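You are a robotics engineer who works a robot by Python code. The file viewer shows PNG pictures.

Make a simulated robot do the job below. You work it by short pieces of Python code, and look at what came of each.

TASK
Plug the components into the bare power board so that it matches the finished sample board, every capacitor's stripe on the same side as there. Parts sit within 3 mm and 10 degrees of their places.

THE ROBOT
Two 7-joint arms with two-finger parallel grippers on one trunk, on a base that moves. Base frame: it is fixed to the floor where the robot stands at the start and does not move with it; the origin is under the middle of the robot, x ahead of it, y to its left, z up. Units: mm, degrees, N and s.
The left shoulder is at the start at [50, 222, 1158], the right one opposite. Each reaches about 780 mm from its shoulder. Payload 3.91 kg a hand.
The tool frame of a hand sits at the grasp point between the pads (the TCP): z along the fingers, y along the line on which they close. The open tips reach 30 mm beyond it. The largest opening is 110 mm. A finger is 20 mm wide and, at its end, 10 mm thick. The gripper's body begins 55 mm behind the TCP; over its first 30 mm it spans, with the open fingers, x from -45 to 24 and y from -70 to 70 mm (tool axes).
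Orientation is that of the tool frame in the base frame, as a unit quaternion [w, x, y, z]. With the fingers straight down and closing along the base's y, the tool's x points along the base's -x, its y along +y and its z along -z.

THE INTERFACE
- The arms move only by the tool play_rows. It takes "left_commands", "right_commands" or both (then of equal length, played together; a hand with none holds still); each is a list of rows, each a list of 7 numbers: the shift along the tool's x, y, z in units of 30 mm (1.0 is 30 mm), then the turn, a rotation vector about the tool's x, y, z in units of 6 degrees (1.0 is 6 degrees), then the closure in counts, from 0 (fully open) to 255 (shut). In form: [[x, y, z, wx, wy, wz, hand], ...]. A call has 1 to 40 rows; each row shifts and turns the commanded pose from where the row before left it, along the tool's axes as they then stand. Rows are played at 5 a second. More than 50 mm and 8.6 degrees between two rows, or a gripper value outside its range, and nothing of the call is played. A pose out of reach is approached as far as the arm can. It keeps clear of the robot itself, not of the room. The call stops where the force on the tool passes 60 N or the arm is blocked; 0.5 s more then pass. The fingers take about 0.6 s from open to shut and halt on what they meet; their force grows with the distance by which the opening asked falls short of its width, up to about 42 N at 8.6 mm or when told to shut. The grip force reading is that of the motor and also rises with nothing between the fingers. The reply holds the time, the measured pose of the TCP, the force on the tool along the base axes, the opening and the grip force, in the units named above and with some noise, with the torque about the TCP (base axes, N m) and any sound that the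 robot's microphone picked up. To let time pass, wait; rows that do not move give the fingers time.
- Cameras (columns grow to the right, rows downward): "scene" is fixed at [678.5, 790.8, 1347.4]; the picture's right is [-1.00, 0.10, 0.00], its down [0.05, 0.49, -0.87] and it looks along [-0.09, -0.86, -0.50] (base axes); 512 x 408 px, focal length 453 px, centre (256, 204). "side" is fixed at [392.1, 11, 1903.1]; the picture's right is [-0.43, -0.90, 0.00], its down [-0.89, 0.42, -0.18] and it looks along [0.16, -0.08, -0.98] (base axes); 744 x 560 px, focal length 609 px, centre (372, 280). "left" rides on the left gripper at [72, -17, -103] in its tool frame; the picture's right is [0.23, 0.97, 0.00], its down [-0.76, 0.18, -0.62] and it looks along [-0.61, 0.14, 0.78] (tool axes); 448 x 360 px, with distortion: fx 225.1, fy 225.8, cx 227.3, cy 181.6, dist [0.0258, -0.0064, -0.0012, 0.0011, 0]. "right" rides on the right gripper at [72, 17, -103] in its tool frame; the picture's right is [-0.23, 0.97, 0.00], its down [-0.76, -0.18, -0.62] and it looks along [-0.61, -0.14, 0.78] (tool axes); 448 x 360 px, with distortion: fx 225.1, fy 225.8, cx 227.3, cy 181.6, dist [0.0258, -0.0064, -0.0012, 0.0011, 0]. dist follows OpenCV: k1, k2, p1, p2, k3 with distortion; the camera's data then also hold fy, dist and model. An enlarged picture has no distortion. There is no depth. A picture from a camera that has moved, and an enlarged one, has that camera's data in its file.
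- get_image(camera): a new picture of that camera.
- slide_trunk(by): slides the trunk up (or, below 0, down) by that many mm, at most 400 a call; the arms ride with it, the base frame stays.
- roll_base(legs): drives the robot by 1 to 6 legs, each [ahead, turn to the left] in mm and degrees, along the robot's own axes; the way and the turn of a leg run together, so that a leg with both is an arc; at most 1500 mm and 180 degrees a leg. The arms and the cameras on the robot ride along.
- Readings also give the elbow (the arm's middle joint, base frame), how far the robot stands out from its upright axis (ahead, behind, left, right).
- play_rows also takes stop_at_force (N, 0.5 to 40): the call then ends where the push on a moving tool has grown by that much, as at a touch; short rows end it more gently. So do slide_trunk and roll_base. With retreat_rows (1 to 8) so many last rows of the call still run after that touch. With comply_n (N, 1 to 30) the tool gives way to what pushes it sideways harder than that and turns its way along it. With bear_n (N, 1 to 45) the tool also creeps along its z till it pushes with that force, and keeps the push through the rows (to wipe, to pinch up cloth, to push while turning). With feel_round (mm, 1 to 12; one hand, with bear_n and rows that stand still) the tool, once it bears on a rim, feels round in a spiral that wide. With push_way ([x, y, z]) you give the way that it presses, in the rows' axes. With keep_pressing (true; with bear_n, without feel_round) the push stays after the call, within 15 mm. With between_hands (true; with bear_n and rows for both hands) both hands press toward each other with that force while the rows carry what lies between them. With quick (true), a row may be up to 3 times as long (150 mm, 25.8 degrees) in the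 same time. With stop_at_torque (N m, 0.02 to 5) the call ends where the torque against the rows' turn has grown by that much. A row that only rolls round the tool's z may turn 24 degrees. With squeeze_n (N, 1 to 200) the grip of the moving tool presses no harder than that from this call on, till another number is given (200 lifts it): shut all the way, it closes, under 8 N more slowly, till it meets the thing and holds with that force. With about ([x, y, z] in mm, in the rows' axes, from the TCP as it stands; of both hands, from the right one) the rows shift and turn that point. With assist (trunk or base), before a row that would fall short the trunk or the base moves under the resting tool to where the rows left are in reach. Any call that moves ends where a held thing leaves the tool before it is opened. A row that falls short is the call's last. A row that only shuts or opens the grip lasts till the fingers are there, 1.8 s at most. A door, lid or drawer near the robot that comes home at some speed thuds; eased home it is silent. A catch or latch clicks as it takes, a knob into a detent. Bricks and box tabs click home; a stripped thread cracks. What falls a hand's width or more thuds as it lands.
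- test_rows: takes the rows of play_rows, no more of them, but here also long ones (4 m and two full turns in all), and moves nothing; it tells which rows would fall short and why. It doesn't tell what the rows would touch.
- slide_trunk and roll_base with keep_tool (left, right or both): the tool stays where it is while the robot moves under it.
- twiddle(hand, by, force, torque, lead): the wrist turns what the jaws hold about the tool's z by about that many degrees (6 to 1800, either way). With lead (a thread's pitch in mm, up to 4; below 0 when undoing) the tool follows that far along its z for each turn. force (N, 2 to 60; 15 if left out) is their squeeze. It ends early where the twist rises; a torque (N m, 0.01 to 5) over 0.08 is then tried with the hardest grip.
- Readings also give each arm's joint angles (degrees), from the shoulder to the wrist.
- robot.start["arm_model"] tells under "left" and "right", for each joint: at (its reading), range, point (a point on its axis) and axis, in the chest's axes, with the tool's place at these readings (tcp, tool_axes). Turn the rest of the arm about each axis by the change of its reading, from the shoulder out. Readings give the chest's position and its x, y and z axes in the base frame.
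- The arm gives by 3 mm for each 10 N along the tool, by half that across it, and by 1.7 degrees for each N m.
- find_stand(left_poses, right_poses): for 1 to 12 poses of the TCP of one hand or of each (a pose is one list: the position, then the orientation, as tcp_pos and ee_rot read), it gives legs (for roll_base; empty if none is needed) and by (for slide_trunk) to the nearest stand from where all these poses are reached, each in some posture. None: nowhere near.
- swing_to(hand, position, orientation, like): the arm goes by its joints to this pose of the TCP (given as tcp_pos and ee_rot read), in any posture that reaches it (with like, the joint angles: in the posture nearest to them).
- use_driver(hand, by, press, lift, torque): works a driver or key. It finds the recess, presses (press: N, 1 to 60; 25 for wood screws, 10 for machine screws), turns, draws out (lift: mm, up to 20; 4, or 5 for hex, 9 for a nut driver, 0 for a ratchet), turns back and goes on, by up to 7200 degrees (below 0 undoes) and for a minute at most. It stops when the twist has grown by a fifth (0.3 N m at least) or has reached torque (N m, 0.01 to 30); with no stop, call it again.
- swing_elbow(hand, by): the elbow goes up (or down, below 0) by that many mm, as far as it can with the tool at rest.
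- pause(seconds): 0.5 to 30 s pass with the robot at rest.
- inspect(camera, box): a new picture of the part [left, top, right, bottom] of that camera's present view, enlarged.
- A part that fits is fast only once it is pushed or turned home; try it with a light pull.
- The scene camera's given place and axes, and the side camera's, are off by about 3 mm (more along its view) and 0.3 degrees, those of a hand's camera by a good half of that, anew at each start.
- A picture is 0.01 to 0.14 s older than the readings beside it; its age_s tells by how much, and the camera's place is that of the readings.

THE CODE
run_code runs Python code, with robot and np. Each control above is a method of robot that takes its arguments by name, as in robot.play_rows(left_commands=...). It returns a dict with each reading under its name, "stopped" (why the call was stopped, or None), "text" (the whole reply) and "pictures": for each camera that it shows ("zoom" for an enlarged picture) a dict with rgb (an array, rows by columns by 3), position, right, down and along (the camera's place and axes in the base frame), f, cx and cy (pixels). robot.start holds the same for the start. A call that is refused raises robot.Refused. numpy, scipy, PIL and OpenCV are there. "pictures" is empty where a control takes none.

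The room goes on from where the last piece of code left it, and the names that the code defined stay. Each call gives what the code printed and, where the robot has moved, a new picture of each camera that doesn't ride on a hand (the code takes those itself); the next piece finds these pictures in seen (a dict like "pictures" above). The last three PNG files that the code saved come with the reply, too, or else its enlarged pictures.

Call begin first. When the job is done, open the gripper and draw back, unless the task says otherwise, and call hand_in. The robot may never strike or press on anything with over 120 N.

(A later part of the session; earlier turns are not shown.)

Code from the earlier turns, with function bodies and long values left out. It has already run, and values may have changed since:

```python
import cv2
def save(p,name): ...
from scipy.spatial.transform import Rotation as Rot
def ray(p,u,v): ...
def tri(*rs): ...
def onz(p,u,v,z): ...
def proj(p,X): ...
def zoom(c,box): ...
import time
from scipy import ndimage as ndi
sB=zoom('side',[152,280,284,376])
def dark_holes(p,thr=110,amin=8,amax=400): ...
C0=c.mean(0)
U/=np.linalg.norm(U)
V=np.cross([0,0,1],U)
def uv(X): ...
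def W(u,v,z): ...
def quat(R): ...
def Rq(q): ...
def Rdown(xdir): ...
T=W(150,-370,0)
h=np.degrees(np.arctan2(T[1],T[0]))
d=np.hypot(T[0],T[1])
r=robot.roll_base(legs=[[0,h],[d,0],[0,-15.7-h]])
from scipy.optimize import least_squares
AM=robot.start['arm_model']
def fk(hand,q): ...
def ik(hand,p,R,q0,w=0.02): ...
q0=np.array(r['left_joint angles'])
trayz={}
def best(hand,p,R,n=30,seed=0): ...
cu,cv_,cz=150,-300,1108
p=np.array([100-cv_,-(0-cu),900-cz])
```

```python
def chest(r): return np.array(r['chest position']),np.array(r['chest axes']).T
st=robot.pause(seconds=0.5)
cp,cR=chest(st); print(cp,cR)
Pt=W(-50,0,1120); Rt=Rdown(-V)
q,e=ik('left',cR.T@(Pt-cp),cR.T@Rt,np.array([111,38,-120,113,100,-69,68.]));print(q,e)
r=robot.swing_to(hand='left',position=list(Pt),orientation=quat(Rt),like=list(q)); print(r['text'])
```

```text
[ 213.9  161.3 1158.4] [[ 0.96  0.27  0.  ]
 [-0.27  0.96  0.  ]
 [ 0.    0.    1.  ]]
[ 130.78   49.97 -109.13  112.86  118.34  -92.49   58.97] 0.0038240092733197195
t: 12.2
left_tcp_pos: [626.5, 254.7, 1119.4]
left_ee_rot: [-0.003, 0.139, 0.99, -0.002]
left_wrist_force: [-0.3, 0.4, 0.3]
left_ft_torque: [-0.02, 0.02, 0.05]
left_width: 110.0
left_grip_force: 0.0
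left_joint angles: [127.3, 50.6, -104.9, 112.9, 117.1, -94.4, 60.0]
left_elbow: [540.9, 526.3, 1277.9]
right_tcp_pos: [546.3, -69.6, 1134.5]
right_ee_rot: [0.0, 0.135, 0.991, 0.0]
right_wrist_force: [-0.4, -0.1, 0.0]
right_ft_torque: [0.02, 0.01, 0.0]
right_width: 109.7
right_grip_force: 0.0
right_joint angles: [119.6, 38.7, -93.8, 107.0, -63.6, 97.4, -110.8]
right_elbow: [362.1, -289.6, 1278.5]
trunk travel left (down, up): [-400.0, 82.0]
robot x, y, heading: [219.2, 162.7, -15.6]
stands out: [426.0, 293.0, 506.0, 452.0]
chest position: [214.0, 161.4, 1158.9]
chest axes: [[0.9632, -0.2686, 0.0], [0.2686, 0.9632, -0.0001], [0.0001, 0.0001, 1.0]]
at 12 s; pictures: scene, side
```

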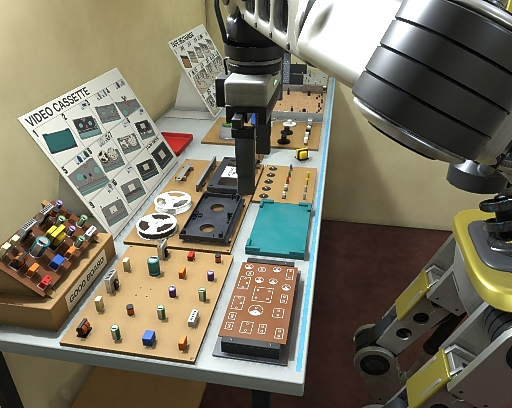

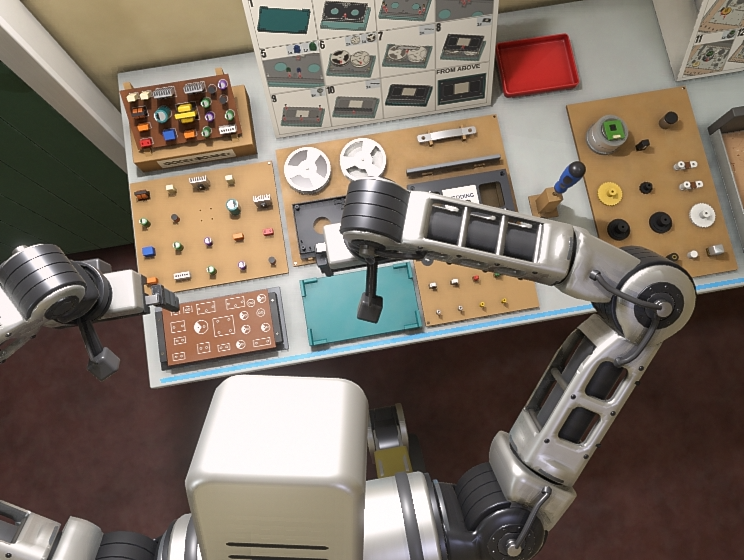

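```python
r=robot.roll_base(legs=[[65,0]],stop_at_force=10); print(r['stopped'],r['robot x, y, heading'])
r=robot.slide_trunk(by=-50); print(r['text'])
last=r
def pose(h,r=None):
    r=r or last; return np.array(r[h+'_tcp_pos'],float),Rq(r[h+'_ee_rot'])
def mkrows(p0,R0,p1,R1,g,step=30,astep=7,n=None):
    rv=Rot.from_matrix(R0.T@R1).as_rotvec(); a=np.degrees(np.linalg.norm(rv))
    n=n or max(1,int(np.ceil(max(np.linalg.norm(p1-p0)/step,a/astep))))
    rows=[];R=R0
    for i in range(n):
        rows.append(list(R.T@(p1-p0)/n/30)+list(np.degrees(rv)/n/6)+[g]); R=R@Rot.from_rotvec(rv/n).as_matrix()
    return [[float(x) for x in row] for row in rows]
p0,R0=pose('left'); print(uv(np.array(r['chest position'])))
for xd,nm in [(-V,'-V'),(-U,'-U')]:
  for t in [(-110,267,850),(55,267,850),(110,212,850),(-75,-40,865),(82,-40,865)]:
    x=robot.test_rows(left_commands=mkrows(p0,R0,W(*t),Rdown(xd),0)); print(nm,t,x['text'])
```

```text
None [279.1, 142.2, -15.6]
t: 15.2
left_tcp_pos: [688.7, 235.9, 1070.7]
left_ee_rot: [-0.002, 0.139, 0.99, -0.002]
left_wrist_force: [0.2, 0.1, -0.7]
left_ft_torque: [0.02, 0.0, -0.01]
left_width: 110.0
left_grip_force: 0.0
left_joint angles: [127.0, 50.7, -104.6, 113.0, 117.0, -94.5, 60.1]
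left_elbow: [601.1, 510.8, 1229.0]
right_tcp_pos: [608.0, -85.4, 1085.2]
right_ee_rot: [0.0, 0.135, 0.991, 0.0]
right_wrist_force: [-1.2, 0.3, -0.7]
right_ft_torque: [-0.02, 0.02, 0.01]
right_width: 109.7
right_grip_force: 0.1
right_joint angles: [119.3, 38.7, -93.5, 107.1, -63.7, 97.4, -110.6]
right_elbow: [426.8, -305.2, 1225.6]
trunk travel left (down, up): [-350.0, 132.0]
robot x, y, heading: [278.9, 142.3, -15.6]
stands out: [426.0, 293.0, 506.0, 452.0]
chest position: [277.0, 144.8, 1109.9]
chest axes: [[0.9632, -0.2686, 0.0001], [0.2686, 0.9632, 0.0], [-0.0001, 0.0, 1.0]]
[ 150.12 -306.96 1109.9 ]
-V (-110, 267, 850) every row is in reach
-V (55, 267, 850) every row is in reach
-V (110, 212, 850) every row is in reach
-V (-75, -40, 865) every row is in reach
-V (82, -40, 865) every row is in reach
-U (-110, 267, 850) every row is in reach
-U (55, 267, 850) every row is in reach
-U (110, 212, 850) every row is in reach
-U (-75, -40, 865) every row is in reach
-U (82, -40, 865) every row is in reach
at 15 s; pictures: scene, side
```

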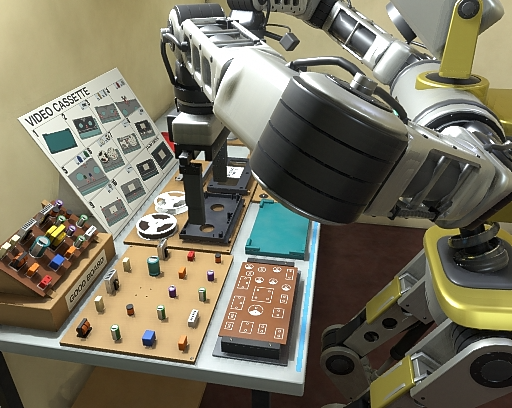

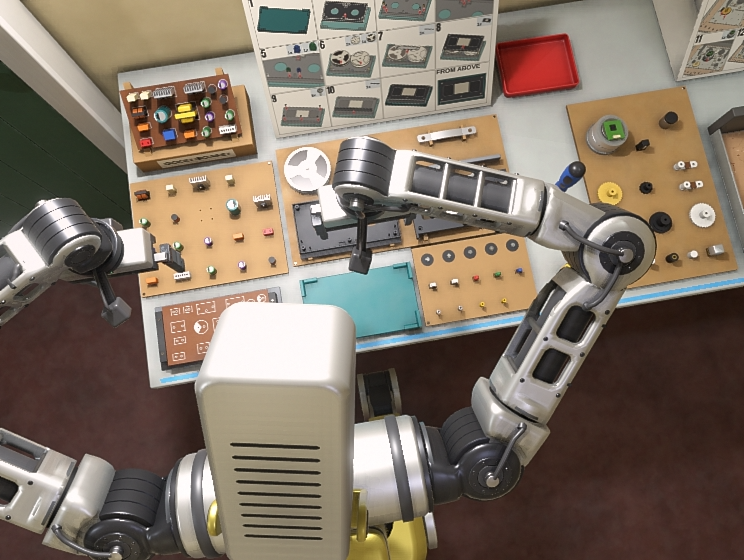

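```python
G={'left':0,'right':0}
def play(h,rows,**kw):
    global last
    last=robot.play_rows(**{h+'_commands':rows},**kw)
    G[h]=rows[-1][6]
    if last['stopped']: print('STOP:',last['stopped'])
    return last
def read(h,n=3):
    ps=[];Rs=[]
    for i in range(n):
        x=robot.get_image(camera=h)
        if h+'_tcp_pos' not in x: x=robot.pause(seconds=0.5)
        a,b=pose(h,x);ps.append(a);Rs.append(b)
    return np.mean(ps,0),Rot.from_matrix(Rs).mean().as_matrix()
def goto(h,p,R,g=None,step=30,astep=7,**kw):
    p0,R0=pose(h); rows=mkrows(p0,R0,np.array(p,float),R,G[h] if g is None else g,step,astep)
    for i in range(0,len(rows),40):
        r=play(h,rows[i:i+40],**kw)
        if r['stopped']: break
    return r
def err(h,p,R,r=None):
    a,b=pose(h,r); return np.array([(a-p)@U,(a-p)@V,(a-p)[2]]),np.degrees(Rot.from_matrix(b@R.T).as_rotvec())
r=goto('left',W(0,0,920),Rdown(-V)); print(err('left',W(0,0,920),Rdown(-V)))
x=robot.get_image(camera='left'); print(x.keys()); save(x['pictures']['left'],'a.png')
for i in range(6):
    x=robot.pause(seconds=0.5); pp=robot.get_image(camera='left')['pictures']['left']; print(x['left_tcp_pos'],x['left_ee_rot'],x['left_wrist_force'],x['chest position'],pp['position'],list(pp['along']))
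print(x['text'])
```

```text
(array([-1.14, -0.49, -0.7 ]), array([-0.18,  0.37, -0.25]))
dict_keys(['stopped', 'text', 'taken', 'pictures'])
[613.3, 207.3, 919.6] [-0.003, 0.139, 0.99, -0.002] [-0.1, -0.2, 0.0] [277.1, 144.8, 1110.4] [ 537.9  211.3 1021.9] [np.float64(0.618), np.float64(-0.0301), np.float64(-0.7855)]
[613.4, 207.3, 919.7] [-0.003, 0.139, 0.99, -0.002] [0.1, -0.9, -0.4] [277.1, 144.8, 1110.4] [ 537.9  211.3 1022. ] [np.float64(0.6181), np.float64(-0.0301), np.float64(-0.7855)]
[613.4, 207.3, 919.7] [-0.003, 0.139, 0.99, -0.002] [-0.4, -0.5, -0.6] [277.1, 144.8, 1110.4] [ 537.9  211.3 1022. ] [np.float64(0.618), np.float64(-0.0301), np.float64(-0.7855)]
[613.3, 207.3, 919.6] [-0.003, 0.139, 0.99, -0.002] [-0.2, 0.1, -0.3] [277.1, 144.8, 1110.4] [ 537.9  211.3 1021.9] [np.float64(0.6179), np.float64(-0.0301), np.float64(-0.7856)]
[613.3, 207.3, 919.6] [-0.003, 0.139, 0.99, -0.002] [-0.1, 0.5, 0.6] [277.1, 144.8, 1110.4] [ 537.9  211.3 1021.9] [np.float64(0.618), np.float64(-0.0301), np.float64(-0.7855)]
[613.3, 207.3, 919.6] [-0.003, 0.139, 0.99, -0.002] [-0.6, 0.2, 0.6] [277.1, 144.8, 1110.4] [ 537.9  211.3 1021.9] [np.float64(0.618), np.float64(-0.0301), np.float64(-0.7855)]
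t: 20.1
left_tcp_pos: [613.3, 207.3, 919.6]
left_ee_rot: [-0.003, 0.139, 0.99, -0.002]
left_wrist_force: [-0.6, 0.2, 0.6]
left_mean force: [0.0, -0.05, 0.06]
left_ft_torque: [-0.03, 0.0, -0.01]
left_width: 110.0
left_grip_force: 0.1
left_joint angles: [113.1, 46.2, -114.8, 133.7, 96.6, -73.5, 82.8]
left_elbow: [636.1, 483.7, 1187.8]
right_tcp_pos: [608.1, -85.5, 1084.7]
right_ee_rot: [0.0, 0.135, 0.991, 0.0]
right_wrist_force: [0.6, 0.8, 0.9]
right_mean force: [0.22, 0.37, -0.17]
right_ft_torque: [-0.02, -0.04, 0.0]
right_width: 109.7
right_grip_force: 0.1
right_joint angles: [119.2, 38.8, -93.6, 107.2, -63.8, 97.3, -110.6]
right_elbow: [426.8, -305.2, 1225.6]
trunk travel left (down, up): [-350.0, 132.0]
robot x, y, heading: [278.9, 142.3, -15.6]
stands out: [426.0, 293.0, 492.0, 452.0]
chest position: [277.1, 144.8, 1110.4]
chest axes: [[0.9632, -0.2686, 0.0], [0.2686, 0.9632, 0.0], [0.0, 0.0, 1.0]]
at 20 s; pictures: scene, side, a.png
```

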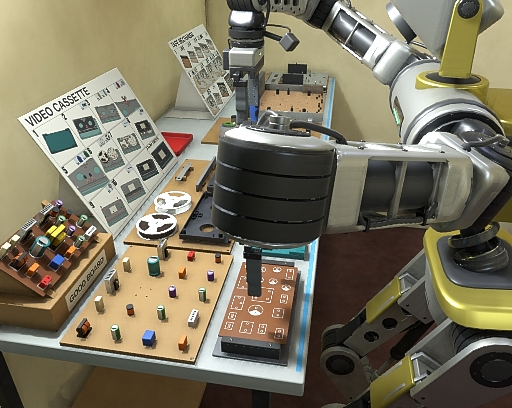

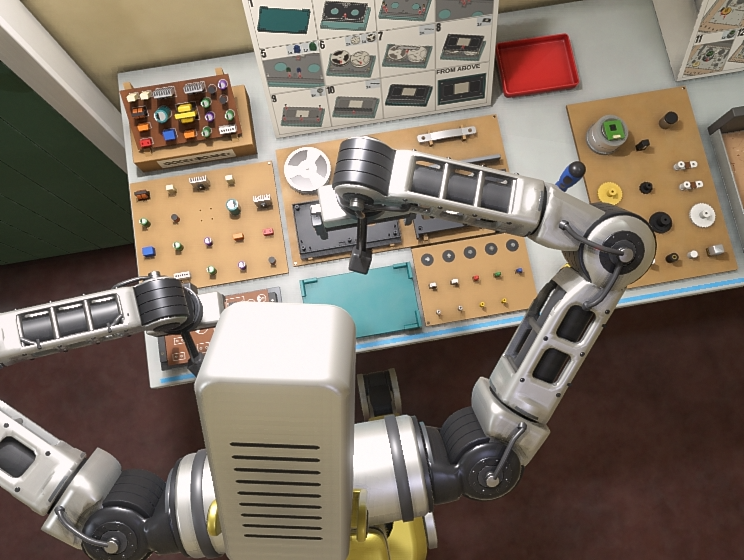

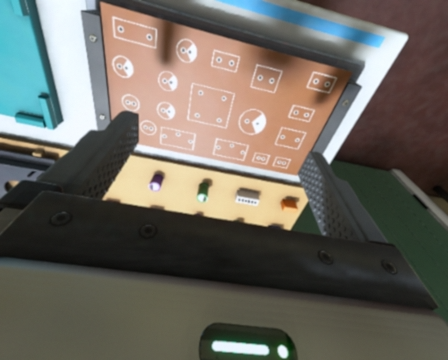

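```python
SLOT={'cream1':(-72.5,40,[(-2.5,0),(2.5,0)]),'cream2':(-50,40,[(-2.5,0),(2.5,0)]),
'HS1':(-17.5,37.5,[(-12.5,0),(12.5,0),(0,-5)]),'HS2':(35,37.5,[(-12.5,0),(12.5,0),(0,-5)]),
'ind1':(62.5,32.5,[(-2.5,0),(2.5,0)]),'purple1':(82.5,37.5,[(-2.5,0),(2.5,0)]),'ind2':(77.5,12.5,[(-2.5,0),(2.5,0)]),
'green1':(47.5,12.5,[(-2.5,0),(2.5,0)]),'xf':(10,0,[(-10,-10),(10,-10),(10,10),(-10,10)]),'choke':(-70,12.5,[(-7.5,0),(7.5,0)]),
'teal':(-30,5,[(-5,0),(5,0)]),'green2':(82.5,-15,[(-2.5,0),(2.5,0)]),'purple2':(47.5,-12.5,[(-2.5,0),(2.5,0)]),
'orange1':(-70,-12.5,[(-5,0),(5,0)]),'white':(72.5,-40,[(-10,0),(10,0)]),'green3':(35,-37.5,[(-2.5,0),(2.5,0)]),
'orange2':(5,-37.5,[(-5,0),(5,0)]),'blue':(-30,-32.5,[(-5,0),(5,0)]),'red':(-75,-40,[(-5,0),(5,0)])}
HOLES=np.array([(u+a,v+b) for u,v,ps in SLOT.values() for a,b in ps]); HN=[k for k,(u,v,ps) in SLOT.items() for _ in ps]
print(len(HOLES))
full=robot.get_image(camera='left')['pictures']['left']
def zoom_at(cam,X,half,pic=None):
    pic=pic or robot.get_image(camera=cam)['pictures'][cam]
    Hh,Ww=pic['rgb'].shape[:2]; c=proj(pic,X); hw=half; hh=half*Hh/Ww
    cx=np.clip(c[0],hw,Ww-hw); cy=np.clip(c[1],hh,Hh-hh)
    return zoom(cam,[cx-hw,cy-hh,cx+hw,cy+hh])
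z=zoom_at('left',W(40,0,829),60); print({k:v for k,v in z.items() if k!='rgb'},z['rgb'].shape)
im=z['rgb'].copy(); im=cv2.resize(im,None,fx=2,fy=2,interpolation=cv2.INTER_CUBIC)
for q in proj(z,np.array([W(u,v,829) for u,v in HOLES])): cv2.circle(im,(int(q[0]*2+.5),int(q[1]*2+.5)),2,(0,255,0),-1)
save(im,'a.png')
p0,R0=pose('left'); Rc=np.array([full['right'],full['down'],full['along']]).T
print((R0.T@Rc).round(4).tolist(),R0.T@(full['position']-p0))
```

```text
42
{'position': array([ 537.9,  211.3, 1021.9]), 'right': array([ 0.05,  1.  , -0.  ]), 'down': array([ 0.78, -0.03,  0.62]), 'along': array([ 0.62, -0.03, -0.79]), 'f': 842.7, 'cx': 400.1, 'cy': 471.7, 'age_s': 0.026} (358, 448, 3)
[[0.2309, -0.7607, -0.6066], [0.973, 0.1797, 0.145], [-0.0013, -0.6237, 0.7816]] [  73.85  -17.33 -102.12]
at 20 s; pictures: a.png
```

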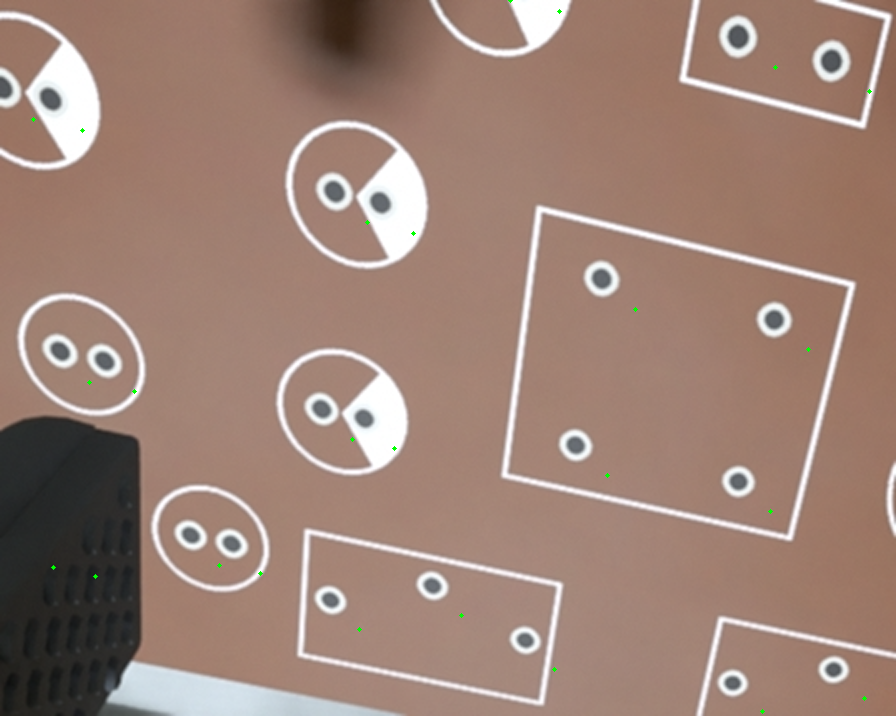

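```python
def find_holes(z,zplane=829):
    im=z['rgb'].astype(float); g=cv2.GaussianBlur(im.min(2),(0,0),0.7); out=[]
    hi=np.percentile(g,99.5); 
    for thr in [0.72*hi]:
        lab,n=ndi.label(g<thr)
        for i,s in enumerate(ndi.find_objects(lab)):
            if s[0].start==0 or s[1].start==0 or s[0].stop==g.shape[0] or s[1].stop==g.shape[1]: continue
            mm=lab[s]==i+1; a=mm.sum()
            if a<12 or a>2500: continue
            ys,xs=np.nonzero(mm); x=xs.mean()+s[1].start; y=ys.mean()+s[0].start
            X=onz(z,x,y,zplane); J=np.array([onz(z,x+1,y,zplane)-X,onz(z,x,y+1,zplane)-X])[:,:2]
            cov=J.T@np.cov(np.c_[xs,ys].T)@J; d=4*np.sqrt(np.maximum(np.linalg.eigvalsh(cov),0))
            col=im[s][mm].mean(0)
            if d[0]>1.6 and d[1]<3.0 and d[1]/d[0]<1.3 and col[0]-col[2]<30: out.append((x,y,X[0],X[1],d.mean()))
    return np.array(out).reshape(-1,5)
def campose(p): return np.array(p['position'],float),np.array([p['right'],p['down'],p['along']],float).T
def survey(h,cells=((-60,20),(-60,-25),(0,20),(0,-25),(60,20),(60,-25)),half=56):
    global last
    last=robot.pause(seconds=0.5); st=last
    full=robot.get_image(camera=h)['pictures'][h]; D=[]
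    for (u,v) in cells:
        c=proj(full,W(u,v,829))
        if not(0<c[0]<448 and -20<c[1]<230): continue
        z=zoom_at(h,W(u,v,829),half,full)
        for x,y,X,Y,d in find_holes(z): D.append(((x-z['cx'])/z['f'],(y-z['cy'])/z['f'],X,Y,d))
    D=np.array(D).reshape(-1,5)
    Hw=np.array([W(u,v,829)[:2] for u,v in HOLES])
    df=(D[:,None,2:4]-Hw[None]).reshape(-1,2); df=df[np.linalg.norm(df,axis=1)<9]
    sc=[(np.linalg.norm(df-d,axis=1)<1.0).sum() for d in df]; o=df[np.argmax(sc)]; o=df[np.linalg.norm(df-o,axis=1)<1.0].mean(0)
    dd=np.linalg.norm(D[:,None,2:4]-o-Hw[None],axis=2); ok=dd.min(1)<1.8
    return dict(h=h,tcp=pose(h,st),cam=campose(z),xy=D[ok,:2],idx=dd.argmin(1)[ok],off=o,q=st[h+'_joint angles'],dia=D[ok,4].mean())
def pnp(s):
    obj=np.c_[HOLES[s['idx']],np.zeros(len(s['idx']))]; Rb=np.array([U,V,[0,0,1]]).T
    pc,Rc=s['cam']; R0_=Rc.T@Rb; t0=Rc.T@(C0-pc)
    def f(x):
        Y=obj@(Rot.from_rotvec(x[:3]).as_matrix()@R0_).T+t0+x[3:]; return (Y[:,:2]/Y[:,2:]-s['xy']).ravel()*200
    x=least_squares(f,np.zeros(6),loss='soft_l1',f_scale=0.1).x
    return Rot.from_rotvec(x[:3]).as_matrix()@R0_,t0+x[3:],np.std(f(x))
CAL=[]
def report(s):
    R,t,e=pnp(s); pc,Rc=s['cam']; pt,Rt=s['tcp']
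    print(len(set(s['idx'])),'rms',round(e,3),'board',uv(pc+Rc@t),np.degrees(Rot.from_matrix(Rc@R@np.array([U,V,[0,0,1]])).as_rotvec()),'cam in tool',Rt.T@(pc-pt),round(s['dia'],2))
s=survey('left'); CAL.append(s); report(s)
def yaw(a): return Rdown(Rot.from_euler('z',a,degrees=True).apply(-V))
for (u,v,zz,a) in [(-40,20,890,0),(50,20,890,0),(0,10,900,-45),(20,0,900,-90),(60,0,885,-90),(0,0,900,-135),(0,-20,900,-180)]:
    goto('left',W(u,v,zz),yaw(a)); s=survey('left'); CAL.append(s); print((u,v,zz,a),s['q']); report(s)
save(robot.get_image(camera='left')['pictures']['left'],'a.png')
```

```text
39 rms 0.022 board [  4.44  -1.36 825.69] [ 0.12  0.11 -0.06] cam in tool [  74.14  -17.41 -101.82] 2.25
(-40, 20, 890, 0) [110.0, 52.9, -119.1, 130.8, 90.4, -72.8, 75.1]
28 rms 0.029 board [  3.57   0.4  827.73] [-0.02 -0.05 -0.14] cam in tool [  72.35  -17.57 -104.88] 2.3
(50, 20, 890, 0) [106.7, 33.1, -113.4, 125.1, 93.9, -70.6, 88.2]
27 rms 0.021 board [  3.27  -0.1  827.15] [ 0.03 -0.05 -0.18] cam in tool [  73.13  -15.12 -102.81] 2.27
(0, 10, 900, -45) [109.7, 45.3, -115.8, 131.4, 92.9, -72.0, 37.6]
28 rms 0.023 board [  5.57  -1.37 827.07] [ 0.01 -0.   -0.17] cam in tool [  74.25  -19.05 -104.18] 2.26
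(20, 0, 900, -90) [108.9, 40.9, -113.7, 132.7, 93.0, -72.7, -1.8]
29 rms 0.026 board [  4.87  -0.97 826.39] [-0.02 -0.06 -0.09] cam in tool [  72.48  -16.88 -102.8 ] 2.29
(60, 0, 885, -90) [105.2, 32.0, -112.3, 128.7, 91.2, -70.9, 3.9]
17 rms 0.022 board [  4.45  -2.04 827.17] [ 0.09  0.06 -0.21] cam in tool [  72.44  -17.94 -103.84] 2.26
(0, 0, 900, -135) [108.3, 46.1, -113.7, 133.5, 92.2, -73.7, -50.7]
31 rms 0.025 board [  3.04  -2.64 827.5 ] [-0.03 -0.05 -0.24] cam in tool [  71.79  -18.19 -104.94] 2.27
(0, -20, 900, -180) [107.4, 46.7, -113.1, 137.9, 90.5, -74.4, -91.6]
37 rms 0.024 board [  1.88  -2.13 826.77] [-0.03 -0.03 -0.24] cam in tool [  70.61  -17.48 -102.4 ] 2.29
at 35 s; pictures: scene, side, a.png
```

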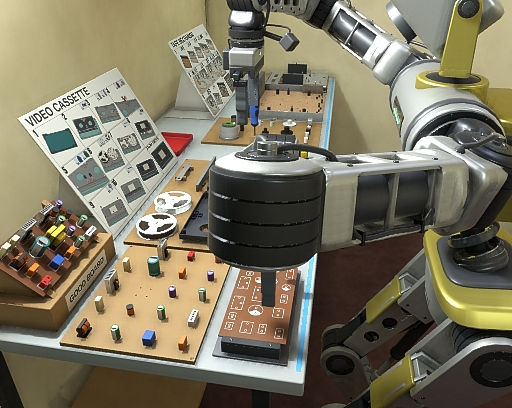

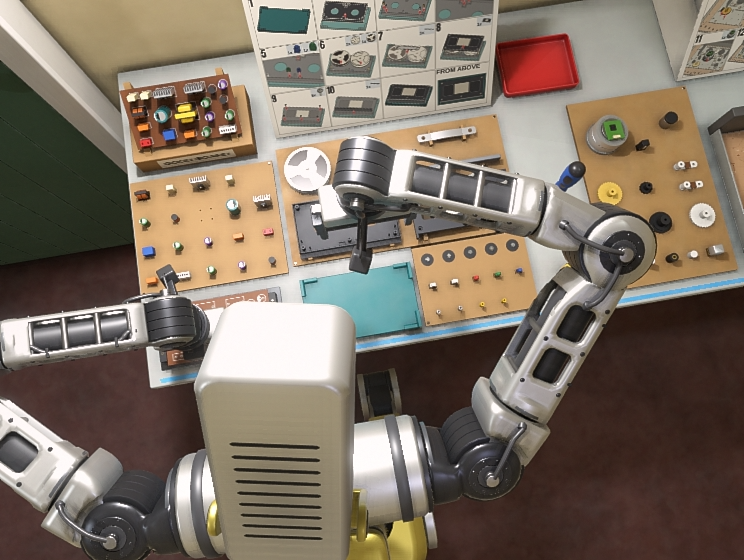

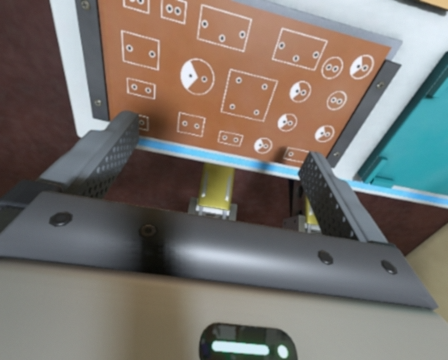

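```python
Rb0=np.array([U,V,[0,0,1]]).T
def handeye(CAL,key):
    PN=[pnp(s) for s in CAL]
    def parts(x):
        return Rot.from_rotvec(x[:3]).as_matrix(),x[3:6],Rot.from_rotvec(x[6:9]).as_matrix()@Rb0,C0+x[9:12]
    def f(x):
        Rx,tx,Rb,tb=parts(x); out=[]
        for s,(R,t,e) in zip(CAL,PN):
            p,Rr=s[key]
            Rc=Rr@Rx; pc=p+Rr@tx
            out+=list(Rb0.T@(pc+Rc@t-tb))+list(Rot.from_matrix(Rc@R@Rb.T).as_rotvec()*200)
        return np.array(out)
    x0=np.zeros(12)
    if key=='tcp':
        x0[:3]=Rot.from_matrix(CAL[0]['tcp'][1].T@CAL[0]['cam'][1]).as_rotvec(); x0[3:6]=[72,-17,-103]
    s=least_squares(lambda x:np.r_[f(x),0.05*(x[3:6]-x0[3:6])],x0); print(key,s.x[3:6],np.degrees(s.x[:3]),'board',uv(C0+s.x[9:12]),np.degrees(s.x[6:9])); print(f(s.x).reshape(-1,6))
    return parts(s.x)
A=handeye(CAL,'tcp'); B=handeye(CAL,'cam')
for s in CAL: print(np.degrees(Rot.from_matrix(s['tcp'][1].T@s['cam'][1]).as_rotvec()))
```

```text
tcp [  73.39  -16.01 -105.71] [-32.47 -25.89  73.84] board [  3.69  -0.08 829.22] [-0.02  0.04 -0.26]
[[ 0.19 -0.38  0.33  0.04  0.31 -0.42]
 [-1.33 -0.34 -0.53 -0.41 -0.51  0.26]
 [ 0.52 -0.26  0.82  0.29 -0.18 -0.13]
 [ 0.62  0.93 -0.71  0.03  0.4  -0.14]
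 [ 0.65 -0.41  0.16 -0.28  0.03  0.17]
 [-0.22  0.04 -0.17  0.39 -0.01  0.04]
 [-0.14 -0.1  -0.84 -0.07 -0.03  0.07]
 [-0.3   0.52  0.93  0.02 -0.01  0.15]]
cam [ 1.07  2.96 -5.28] [-0.03  0.01 -0.04] board [  3.21  -1.21 832.93] [ 0.   -0.01 -0.14]
[[ 0.39 -1.21 -1.24  0.35  0.31  0.37]
 [-0.41  0.49  0.8  -0.13 -0.25  0.09]
 [-0.76 -0.01  0.21  0.02 -0.24 -0.04]
 [ 0.96 -0.38  0.13 -0.09  0.   -0.02]
 [ 0.6   1.04 -0.54 -0.19 -0.11  0.26]
 [ 0.11 -0.05  0.22  0.2   0.31 -0.16]
 [-0.39 -0.07  0.58 -0.12 -0.04 -0.25]
 [-0.5   0.18 -0.16 -0.05  0.01 -0.25]]
[-32.62 -25.69  73.58]
[-32.51 -25.74  73.85]
[-32.5  -25.9   73.71]
[-32.65 -25.81  73.75]
[-32.49 -25.72  73.77]
[-32.46 -25.91  73.8 ]
[-32.44 -25.82  73.86]
[-32.42 -25.85  73.87]
at 35 s; pictures: none, as the robot has not moved
```

```python
Rx,tx,Rb,tb=A
def vis_tool(s):
    R,t,e=pnp(s); Rt=R.T@Rx.T; return -R.T@t-Rt@tx,Rt   # tool pose in board frame
def rel(h,d,g=None,n=1,rot=(0,0,0),**kw):
    # d in board axes (mm), rot in board axes (deg)
    p0,R0=pose(h); dw=Rb@np.array(d,float); R1=Rot.from_rotvec(Rb@np.radians(rot)).as_matrix()@R0
    n=max(n,int(np.ceil(np.linalg.norm(dw)/30)),int(np.ceil(np.linalg.norm(rot)/7)))
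    return play(h,mkrows(p0,R0,p0+dw,R1,G[h] if g is None else g,n=n),**kw)
goto('left',W(0,20,890),yaw(0))
cum=np.zeros(3)
for d in [(0,0,0),(0,0,0),(.5,0,0),(.5,0,0),(0,.5,0),(0,.5,0),(-.5,0,0),(-.5,-.5,0),(0,0,-5),(0,0,-5),(3,0,0),(0,0,10),(-3,-.5,0)]:
    rel('left',d); cum+=d; s=survey('left',cells=((-50,-10),(0,0),(50,-10))); pv,Rv=vis_tool(s)
    print(d,'vis-cum',pv-cum,'read-cum',Rb.T@(s['tcp'][0]-tb)-cum,'rot',np.degrees(Rot.from_matrix(Rv@(Rb.T@yaw(0)).T).as_rotvec()),np.degrees(Rot.from_matrix(Rb.T@s['tcp'][1]@(Rb.T@yaw(0)).T).as_rotvec()))
```

```text
(0, 0, 0) vis-cum [-3.36 -4.19 67.  ] read-cum [-3.39 -2.46 67.48] rot [  0.14   0.29 102.15] [  0.3    0.12 102.17]
(0, 0, 0) vis-cum [-3.33 -4.22 66.95] read-cum [-3.29 -2.43 67.48] rot [  0.15   0.32 102.15] [  0.3    0.12 102.17]
(0.5, 0, 0) vis-cum [-3.85 -4.21 66.94] read-cum [-3.89 -2.46 67.48] rot [  0.15   0.32 102.16] [  0.3    0.12 102.17]
(0.5, 0, 0) vis-cum [-3.17 -5.06 66.95] read-cum [-3.56 -3.89 66.58] rot [  0.12   0.31 102.14] [  0.3    0.12 102.17]
(0, 0.5, 0) vis-cum [-3.33 -4.64 66.92] read-cum [-4.33 -3.88 66.78] rot [  0.17   0.29 102.14] [  0.3    0.12 102.17]
(0, 0.5, 0) vis-cum [-3.54 -4.19 66.86] read-cum [-4.92 -3.41 67.58] rot [  0.16   0.27 102.15] [  0.3    0.12 102.17]
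(-0.5, 0, 0) vis-cum [-4.03 -4.28 67.12] read-cum [-4.95 -3.76 68.08] rot [  0.17   0.24 102.14] [  0.3    0.12 102.17]
(-0.5, -0.5, 0) vis-cum [-3.27 -4.73 67.13] read-cum [-3.37 -2.64 67.58] rot [  0.16   0.28 102.14] [  0.3    0.12 102.17]
(0, 0, -5) vis-cum [-3.3  -4.68 66.94] read-cum [-4.9  -4.95 67.08] rot [  0.1    0.33 102.15] [  0.3    0.12 102.17]
(0, 0, -5) vis-cum [-3.24 -4.69 66.89] read-cum [-2.56 -4.07 67.18] rot [  0.18   0.28 102.13] [  0.3    0.12 102.17]
(3, 0, 0) vis-cum [-4.25 -4.31 66.9 ] read-cum [-4.64 -3.28 66.98] rot [  0.15   0.28 102.13] [  0.3    0.12 102.17]
(0, 0, 10) vis-cum [-4.34 -4.33 67.02] read-cum [-6.36 -3.06 67.68] rot [  0.15   0.29 102.16] [  0.3    0.12 102.17]
(-3, -0.5, 0) vis-cum [-3.72 -4.27 66.97] read-cum [-5.23 -4.03 67.38] rot [  0.13   0.29 102.15] [  0.3    0.12 102.17]
at 50 s; pictures: scene, side, 222_zoom.png, 223_zoom.png, 224_zoom.png
```

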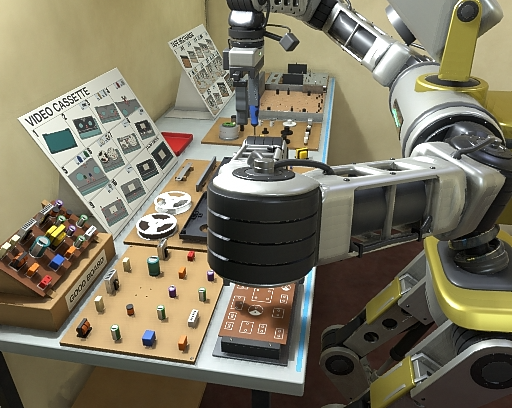

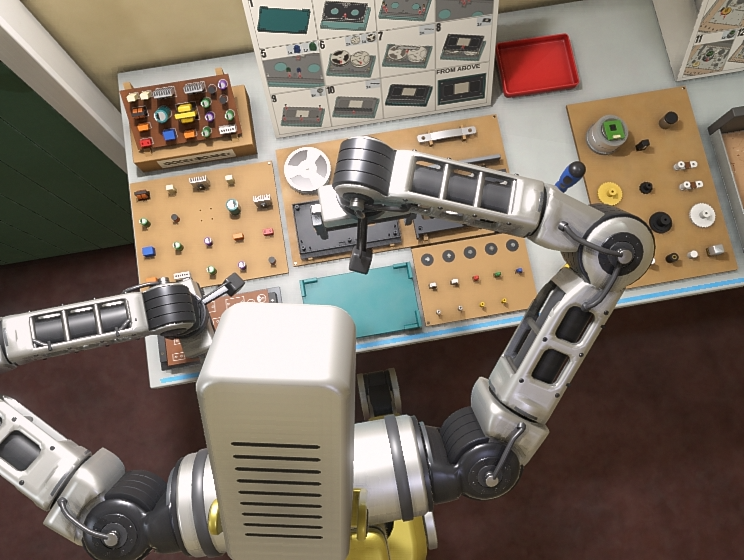

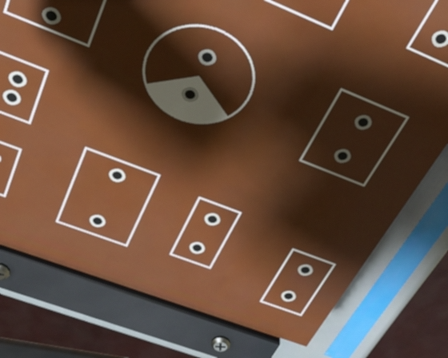

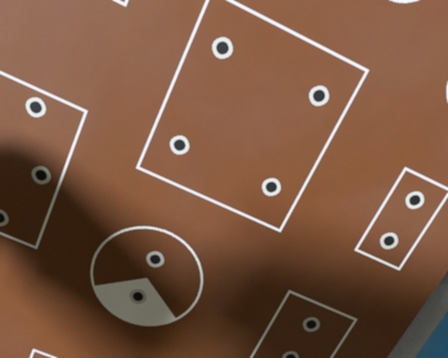

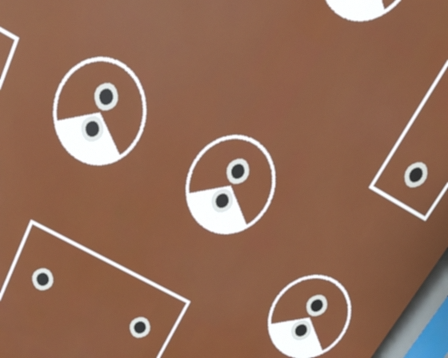

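```python
print(last['left_joint angles'])
Ub,Vb=Rb[:,0].copy(),Rb[:,1].copy(); Ub[2]=0;Vb[2]=0; Ub/=np.linalg.norm(Ub); Vb/=np.linalg.norm(Vb)
Rb=np.array([Ub,Vb,[0,0,1]]).T; ZB=829.2; tb=np.array([tb[0],tb[1],ZB])
def B2W(u,v,z): return tb+Rb@np.array([u,v,z],float)    # z above the board's top
def W2B(X): return (np.asarray(X)-tb)@Rb
def yawR(a): return Rdown(Rot.from_euler('z',a,degrees=True).apply(-Vb))
YC={'left':-90,'right':0}
def yaw_of(h,R):
    x=Rb.T@R[:,0]; a=np.degrees(np.arctan2(x[0],-x[1])); return (a-YC[h]+180)%360-180+YC[h]
def go(h,u,v,z,a,g=None,step=30,**kw):
    p0,R0=pose(h); a0=yaw_of(h,R0); p1=B2W(u,v,z); g=G[h] if g is None else g
    if abs(a-a0)>120:
        pm=(p0+p1)/2; Rm=yawR((a+a0)/2); rows=mkrows(p0,R0,pm,Rm,g,step,8)+mkrows(pm,Rm,p1,yawR(a),g,step,8)
    else: rows=mkrows(p0,R0,p1,yawR(a),g,step,8)
    for i in range(0,len(rows),40):
        r=play(h,rows[i:i+40],**kw)
        if r['stopped']: break
    return r
def where(h):
    p,R=pose(h); return W2B(p),round(yaw_of(h,R),2),np.degrees(Rot.from_matrix(Rb.T@R@yawR(yaw_of(h,R)).T@Rb).as_rotvec())[:2]
print(where('left'))
go('left',0,20,60,0); print(where('left'),last['left_joint angles'])
cum=np.zeros(3)
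for d in [(0,0,0),(.3,0,0),(.3,0,0),(.3,0,0),(.3,0,0),(0,.3,0),(0,.3,0),(0,.3,0),(0,.3,0),(0,0,-5),(0,0,-5),(-1.2,-1.2,0),(0,0,10),(3,0,0),(-3,0,0),(0,3,0),(0,-3,0)]:
    rel('left',d); cum+=d; s=survey('left',cells=((-50,-10),(0,0),(50,-10))); pv,Rv=vis_tool(s)
    print(d,'vis-cum',pv-cum,'read-cum',Rb.T@(s['tcp'][0]-tb)-cum,'rot',np.degrees(Rot.from_matrix(Rv@(Rb.T@yawR(0)).T).as_rotvec()),last['left_joint angles'],last['chest position'])
save(robot.get_image(camera='left')['pictures']['left'],'a.png')
```

```text
[104.7, 47.0, -110.2, 134.3, 90.8, -76.7, -172.5]
(array([-5.26, -3.99, 67.4 ]), np.float64(-257.57), array([0.02, 0.26]))
(array([ 1.21, 20.23, 61.  ]), np.float64(0.25), array([-0.11, -0.02])) [101.6, 45.1, -109.7, 128.7, 89.5, -76.0, 82.0]
(0, 0, 0) vis-cum [ 0.28 19.79 59.97] read-cum [ 0.99 20.27 60.7 ] rot [-0.2  -0.05  0.08] [101.6, 45.1, -109.7, 128.7, 89.5, -76.0, 81.8] [276.6, 144.8, 1111.3]
(0.3, 0, 0) vis-cum [-0.04 19.81 60.  ] read-cum [ 0.69 20.27 60.7 ] rot [-0.2  -0.04  0.08] [101.6, 45.1, -109.7, 128.7, 89.5, -76.0, 81.8] [276.6, 144.8, 1111.3]
(0.3, 0, 0) vis-cum [-0.33 19.76 60.  ] read-cum [ 0.39 20.27 60.8 ] rot [-0.17 -0.06  0.07] [101.6, 45.1, -109.7, 128.7, 89.5, -76.0, 81.8] [276.6, 144.8, 1111.3]
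(0.3, 0, 0) vis-cum [ 0.36 20.03 59.96] read-cum [ 1.15 19.84 59.6 ] rot [-0.25 -0.08  0.04] [101.5, 44.9, -109.7, 128.6, 89.5, -76.0, 81.9] [276.6, 144.8, 1111.3]
(0.3, 0, 0) vis-cum [ 0.05 20.   59.99] read-cum [ 0.75 19.82 59.7 ] rot [-0.22 -0.05  0.06] [101.5, 44.9, -109.7, 128.6, 89.5, -76.0, 81.9] [276.6, 144.8, 1111.3]
(0, 0.3, 0) vis-cum [-0.   19.62 61.01] read-cum [ 0.48 19.75 61.2 ] rot [-0.12 -0.09  0.06] [101.7, 45.0, -109.6, 128.6, 89.7, -76.1, 81.9] [276.6, 144.8, 1111.3]
(0, 0.3, 0) vis-cum [ 0.   19.39 60.98] read-cum [ 0.48 19.45 61.2 ] rot [-0.19 -0.06  0.07] [101.7, 45.0, -109.6, 128.6, 89.7, -76.1, 81.9] [276.6, 144.8, 1111.3]
(0, 0.3, 0) vis-cum [ 0.03 19.06 60.97] read-cum [ 0.48 19.15 61.2 ] rot [-0.16 -0.07  0.06] [101.7, 45.0, -109.6, 128.6, 89.7, -76.1, 81.9] [276.6, 144.8, 1111.3]
(0, 0.3, 0) vis-cum [ 0.03 18.76 60.98] read-cum [ 0.48 18.85 61.2 ] rot [-0.16 -0.06  0.06] [101.7, 45.0, -109.6, 128.6, 89.7, -76.1, 81.9] [276.6, 144.8, 1111.3]
(0, 0, -5) vis-cum [-0.1  19.82 60.93] read-cum [ 0.03 20.07 61.8 ] rot [-0.27 -0.05  0.05] [101.0, 44.8, -110.0, 128.3, 88.8, -75.6, 81.9] [276.6, 144.8, 1111.3]
(0, 0, -5) vis-cum [-0.11 20.02 60.14] read-cum [ 0.77 20.39 60.1 ] rot [-0.45 -0.08  0.06] [100.2, 44.7, -110.4, 128.1, 87.8, -75.1, 82.0] [276.6, 144.8, 1111.3]
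(-1.2, -1.2, 0) vis-cum [ 0.22 20.03 60.18] read-cum [ 0.32 19.35 60.  ] rot [-0.33 -0.04  0.09] [100.2, 44.9, -110.4, 128.4, 87.7, -75.2, 82.1] [276.6, 144.8, 1111.3]
(0, 0, 10) vis-cum [ 0.41 19.01 60.38] read-cum [ 1.21 19.5  61.1 ] rot [-0.16 -0.01  0.09] [101.4, 45.2, -109.4, 128.8, 89.4, -76.2, 82.0] [276.6, 144.8, 1111.3]
(3, 0, 0) vis-cum [ 0.37 19.49 60.29] read-cum [ 0.11 19.42 59.3 ] rot [-0.17 -0.04  0.07] [101.2, 44.6, -109.2, 128.5, 89.5, -76.2, 82.3] [276.6, 144.8, 1111.3]
(-3, 0, 0) vis-cum [ 0.61 19.5  60.33] read-cum [ 0.84 19.7  60.4 ] rot [-0.16 -0.05  0.09] [101.3, 45.2, -109.3, 128.7, 89.4, -76.3, 81.9] [276.6, 144.8, 1111.3]
(0, 3, 0) vis-cum [ 0.13 19.54 60.34] read-cum [-0.16 19.12 60.5 ] rot [-0.25 -0.05  0.07] [101.2, 45.2, -109.2, 128.1, 89.6, -76.3, 81.3] [276.6, 144.8, 1111.3]
(0, -3, 0) vis-cum [ 0.65 19.86 60.28] read-cum [ 1.4  20.28 58.6 ] rot [-0.17 -0.01  0.07] [101.2, 45.2, -109.2, 128.6, 89.4, -76.3, 81.8] [276.6, 144.8, 1111.3]
at 73 s; pictures: scene, side, a.png
```

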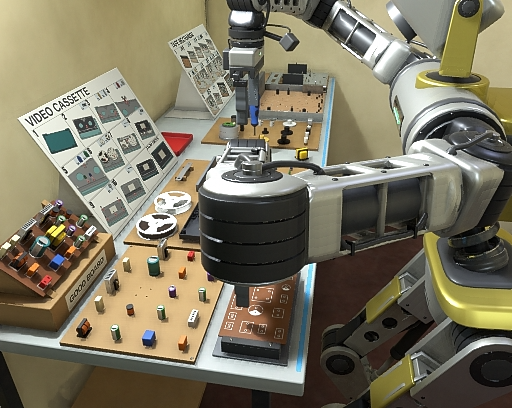

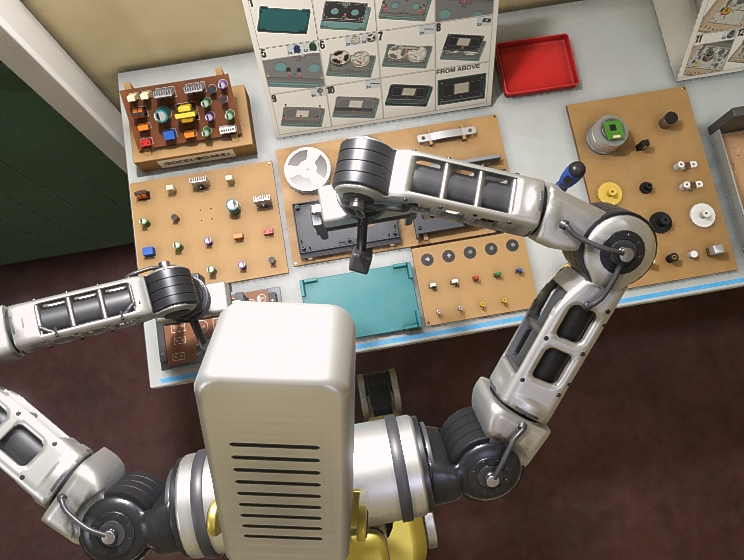

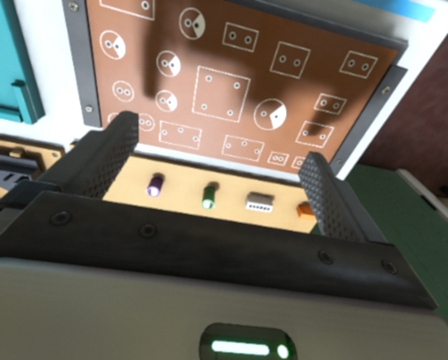

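```python
hh=dark_holes(sB,130); Pq=np.array([uv(onz(sB,x,y,829))[:2] for x,y,a in hh])
dd=np.linalg.norm(Pq[:,None]-HOLES[None],axis=2); ok=dd.min(1)<1
Hm,_=cv2.findHomography(HOLES[dd.argmin(1)[ok]].astype(np.float64),hh[ok,:2]); print(ok.sum())
def sampH(P,ch=2):
    q=cv2.perspectiveTransform(np.asarray(P,float).reshape(-1,1,2),Hm).reshape(-1,2)
    return ndi.map_coordinates(sB['rgb'][...,ch].astype(float),[q[:,1],q[:,0]],order=1).reshape(np.shape(P)[:-1])
def peak(t,y):
    w=np.maximum(y-(y.max()+np.median(y))/2,0); return (t*w).sum()/w.sum(), (w>0).sum()*(t[1]-t[0])
approx={'cream':(7.3,5.7),'HS':(16,9),'xf':(18,16),'choke':(12.3,9),'orange':(10,5.5),'white':(15.2,6),'blue':(10.5,8.6),'red':(10,6),'ind':7,'purple':7.4,'green':7.4,'teal':12}
SILK={}
for k,(u,v,ps) in SLOT.items():
    a=approx[k.rstrip('12 3')]; t=np.arange(-1.8,1.8,0.05)
    if np.isscalar(a):
        an=np.radians(np.arange(-100,101,10)); P=np.array([u,v])+(a+t)[None,:,None]*np.c_[np.cos(an),np.sin(an)][:,None]
        rr,w=peak(t,sampH(P).mean(0)); SILK[k]=('c',a+rr); print(k,round(a+rr,2),round(w,2))
    else:
        e=[]
        for ax,sg in [(0,-1),(0,1),(1,-1),(1,1)]:
            s_=np.linspace(-.6,.6,15)*a[1-ax]; P=np.zeros((15,len(t),2)); P[...,ax]=sg*(a[ax]+t)[None]; P[...,1-ax]=s_[:,None]
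            rr,w=peak(t,sampH(P+[u,v]).mean(0)); e.append(sg*(a[ax]+rr))
        SILK[k]=('r',e); print(k,np.array(e),round(w,2))
for nm,q in [('corners',[(84,179),(608,90),(648,376),(115,468)])]:
    z0=zoom('side',[145,275,295,380]); pts=np.array([proj(sB,onz(z0,*a,829)) for a in q]); print(cv2.perspectiveTransform(pts.reshape(-1,1,2),np.linalg.inv(Hm)).reshape(-1,2))
gu,gv=np.meshgrid(np.arange(-110,110,.25),np.arange(60,-60,-.25)); save(np.stack([sampH(np.stack([gu,gv],-1),c) for c in range(3)],-1).astype(np.uint8),'a.png')
```

```text
42
cream1 [-7.26  7.37 -5.26  5.36] 0.7
cream2 [-7.26  7.24 -5.26  5.36] 0.7
HS1 [-15.75  15.87  -8.88   8.86] 0.7
HS2 [-15.75  15.88  -8.88   8.87] 0.7
ind1 6.81 0.7
purple1 7.27 0.7
ind2 6.8 0.65
green1 7.34 0.7
xf [-17.75  17.87 -15.88  15.75] 0.65
choke [-11.89  11.73  -8.87   8.87] 0.7
teal 11.84 0.7
green2 7.3 0.7
purple2 7.35 0.75
orange1 [-9.77  9.73 -5.38  5.25] 0.65
white [-14.75  14.88  -5.88   5.74] 0.7
green3 7.36 0.7
orange2 [-9.76  9.87 -5.38  5.25] 0.65
blue [-10.27  10.37  -8.37   8.24] 0.7
red [-9.77  9.86 -5.88  5.75] 0.7
[[-94.5   51.97]
 [ 95.5   51.96]
 [ 95.07 -52.5 ]
 [-94.95 -52.41]]
at 73 s; pictures: a.png
```

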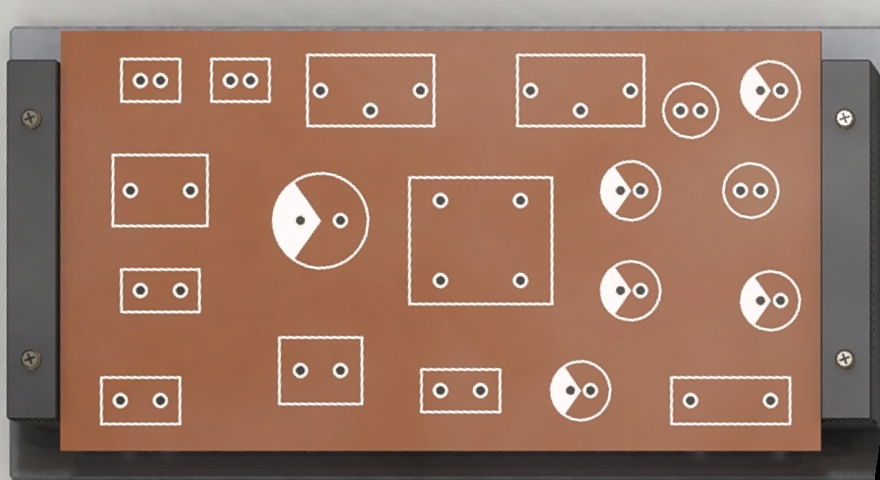

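```python
DIM={'cream':(12,8,24),'HS':(29,15,32),'ind':(11,11,15.5),'purple':(12,12,17),'green':(12,12,22),'xf':(33,29,33),'choke':(21,15,22),'teal':(21,21,33),'orange':(17,8,16),'white':(27,9,13),'blue':(18,14,16),'red':(17,9,14)}
kind=lambda k:k.rstrip('123ABC')
SP=[];SN=[]
for k,(u,v,ps) in SLOT.items():
    a,b,_=DIM[kind(k)]; a=a/2+1.3;b=b/2+1.3
    if kind(k) in('ind','purple','green','teal'):
        lim=180 if kind(k)=='ind' else 112
        for an in np.radians(np.arange(-lim,lim,57/a)):
            n=np.array([np.cos(an),np.sin(an)]);SP.append([u,v]+a*n);SN.append(n)
    else:
        for sg in(-1,1):
            for s_ in np.arange(-a+1.5,a-1.4,1.0): SP.append([u+s_,v+sg*b]);SN.append([0,sg])
            for s_ in np.arange(-b+1.5,b-1.4,1.0): SP.append([u+sg*a,v+s_]);SN.append([sg,0])
SP=np.array(SP,float);SN=np.array(SN,float);print(len(SP))
PLACED=[]
MOUNT={'left':(Rx,tx)}
def bproj(z,R,t,P):
    P=np.asarray(P,float)
    if P.shape[-1]==2: P=np.concatenate([P,np.zeros(P.shape[:-1]+(1,))],-1)
    Y=P@R.T+t; return np.stack([z['cx']+z['f']*Y[...,0]/Y[...,2],z['cy']+z['f']*Y[...,1]/Y[...,2]],-1)
def bback(R,t,xy,zp=0):
    o=-R.T@t; d=np.c_[xy,np.ones(len(xy))]@R; return o+d*((zp-o[2])/d[:,2])[:,None]
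def visible(o):
    ok=np.ones(len(SP),bool); P=np.c_[SP,np.zeros(len(SP))]
    for k in PLACED:
        u,v,_=SLOT[k]; a,b,hh=DIM[kind(k)]; rnd=kind(k) in('ind','purple','green','teal')
        for zz in np.arange(0,hh+1.5,1.0):
            Q=P+(o-P)*zz/o[2]
            ok&=~((np.hypot(Q[:,0]-u,Q[:,1]-v)<a/2+.7) if rnd else ((abs(Q[:,0]-u)<a/2+.7)&(abs(Q[:,1]-v)<b/2+.7)))
    return ok
def prep(z):
    if 'L' not in z:
        im=z['rgb'].astype(np.float32); z['L']=np.log(im[...,2]+12); z['im']=im
        z['brd']=((im[...,0]>im[...,1]*1.1)&(im[...,1]>im[...,2]*1.0)).astype(np.float32)
def smp(A,q): return ndi.map_coordinates(A,[q[...,1],q[...,0]],order=1,cval=np.nan)
def track(zs,R,t,search=3.0,rs=0.15,verbose=False):
    R0_,t0=R.copy(),t.copy(); o0=-R.T@t; vis=visible(o0); P=SP[vis];N=SN[vis]
    for z in zs: prep(z)
    if search:
        best=(-1,None); gs=np.arange(-search,search+.01,.3); off=np.array([(a,b) for a in gs for b in gs]); sc=np.zeros(len(off))
        for z in zs:
            q=bproj(z,R,t,P); ins=(q[:,0]>0)&(q[:,1]>0)&(q[:,0]<z['L'].shape[1])&(q[:,1]<z['L'].shape[0])
            if not ins.any(): continue
            Q=P[ins][None]+off[:,None]; n=N[ins][None]*.9
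            c=smp(z['L'],bproj(z,R,t,Q)); a=smp(z['L'],bproj(z,R,t,Q+n)); b=smp(z['L'],bproj(z,R,t,Q-n))
            sc+=np.nansum(np.clip(c-np.maximum(a,b),0,.4),1)
        t=t+R@np.r_[off[np.argmax(sc)],0]
    for it,rng in enumerate([1.2,.8,.5]):
        ts=np.arange(-rng-.8,rng+.81,.1); XY=[];I=[]
        for z in zs:
            q=bproj(z,R,t,P[:,None]+ts[None,:,None]*N[:,None]); L=smp(z['L'],q); Bd=smp(z['brd'],q)
            resp=L[:,8:-8]-np.maximum(L[:,:-16],L[:,16:])
            for i in np.nonzero(~np.isnan(L).any(1))[0]:
                j=np.argmax(resp[i])
                if resp[i,j]<.2 or Bd[i,j]+Bd[i,j+16]<1.5 or abs(L[i,j]-L[i,j+16])>.45: continue
                y=np.exp(L[i,j:j+17]); y=y-np.linspace(y[0],y[-1],17); w=np.maximum(y-y.max()*.4,0)
                if w[0]>0 or w[-1]>0 or w.sum()<=0: continue
                tt=(ts[j:j+17]*w).sum()/w.sum(); qq=bproj(z,R,t,P[i]+tt*N[i]); XY.append((qq-[z['cx'],z['cy']])/z['f']); I.append(i)
        XY=np.array(XY);I=np.array(I)
        if len(I)<15: raise RuntimeError('too few silk points %d'%len(I))
        o=-R.T@t
        def mk(x):
            Rn=R@Rot.from_rotvec(x[:3]/200).as_matrix(); return Rn,-Rn@(o+x[3:])
        def f(x):
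            Rn,tn=mk(x); d=((bback(Rn,tn,XY)[:,:2]-P[I])*N[I]).sum(1)
            return np.r_[d,np.degrees(Rot.from_matrix(R0_.T@Rn).as_rotvec())/rs*.1,(o+x[3:]-o0)/2*.1]
        s=least_squares(f,np.zeros(6),loss='cauchy',f_scale=.12); R,t=mk(s.x); d=s.fun[:-6]
    return R,t,dict(n=int((abs(d)<.2).sum()),of=len(d),mad=round(float(np.median(abs(d))),3))
TILES=[[20,0,160,112],[155,0,295,112],[290,0,430,112],[110,90,230,186],[210,100,330,196]]
def locate(h='left',tiles=None,search=3.0,wait=True):
    global last
    if wait: last=robot.pause(seconds=0.5)
    p,Rt=pose(h); Rx_,tx_=MOUNT[h]; Rc=Rb.T@Rt@Rx_; o=W2B(p+Rt@tx_)
    zs=[zoom(h,b) for b in (tiles or TILES)]
    R,t,info=track(zs,Rc.T,-Rc.T@o,search)
    Rv=R.T@Rx_.T; pv=-R.T@t-Rv@tx_
    return dict(p=pv,R=Rv,cam=(R,t),zs=zs,info=info,dread=pv-W2B(p))
def tilt(Rv):
    a=yaw_of('left',Rb@Rv); return np.r_[np.degrees(Rot.from_matrix(Rv@(Rb.T@yawR(a)).T).as_rotvec())[:2],a]
t0=time.time()
for i in range(2):
    L=locate(); print(L['p'],tilt(L['R']),L['info'],L['dread'],time.time()-t0)
C0_old,U_old,V_old=C0,U,V
s=survey('left'); pv,Rv=vis_tool(s); print(pv,tilt(Rv))
save(L['zs'][3],'a.png')
```

```text
1018
[ 0.37 20.24 60.15] [-0.45 -0.16  0.07] {'n': 1054, 'of': 1054, 'mad': 0.024} [-0.91 -0.11  1.55] 4.777408838272095
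[ 0.39 20.23 60.16] [-0.45 -0.16  0.06] {'n': 1054, 'of': 1054, 'mad': 0.023} [-0.99 -0.15  1.56] 9.338681936264038
[ 0.61 19.98 60.28] [-0.25 -0.04  0.08]
at 74 s; pictures: scene, side, a.png
```

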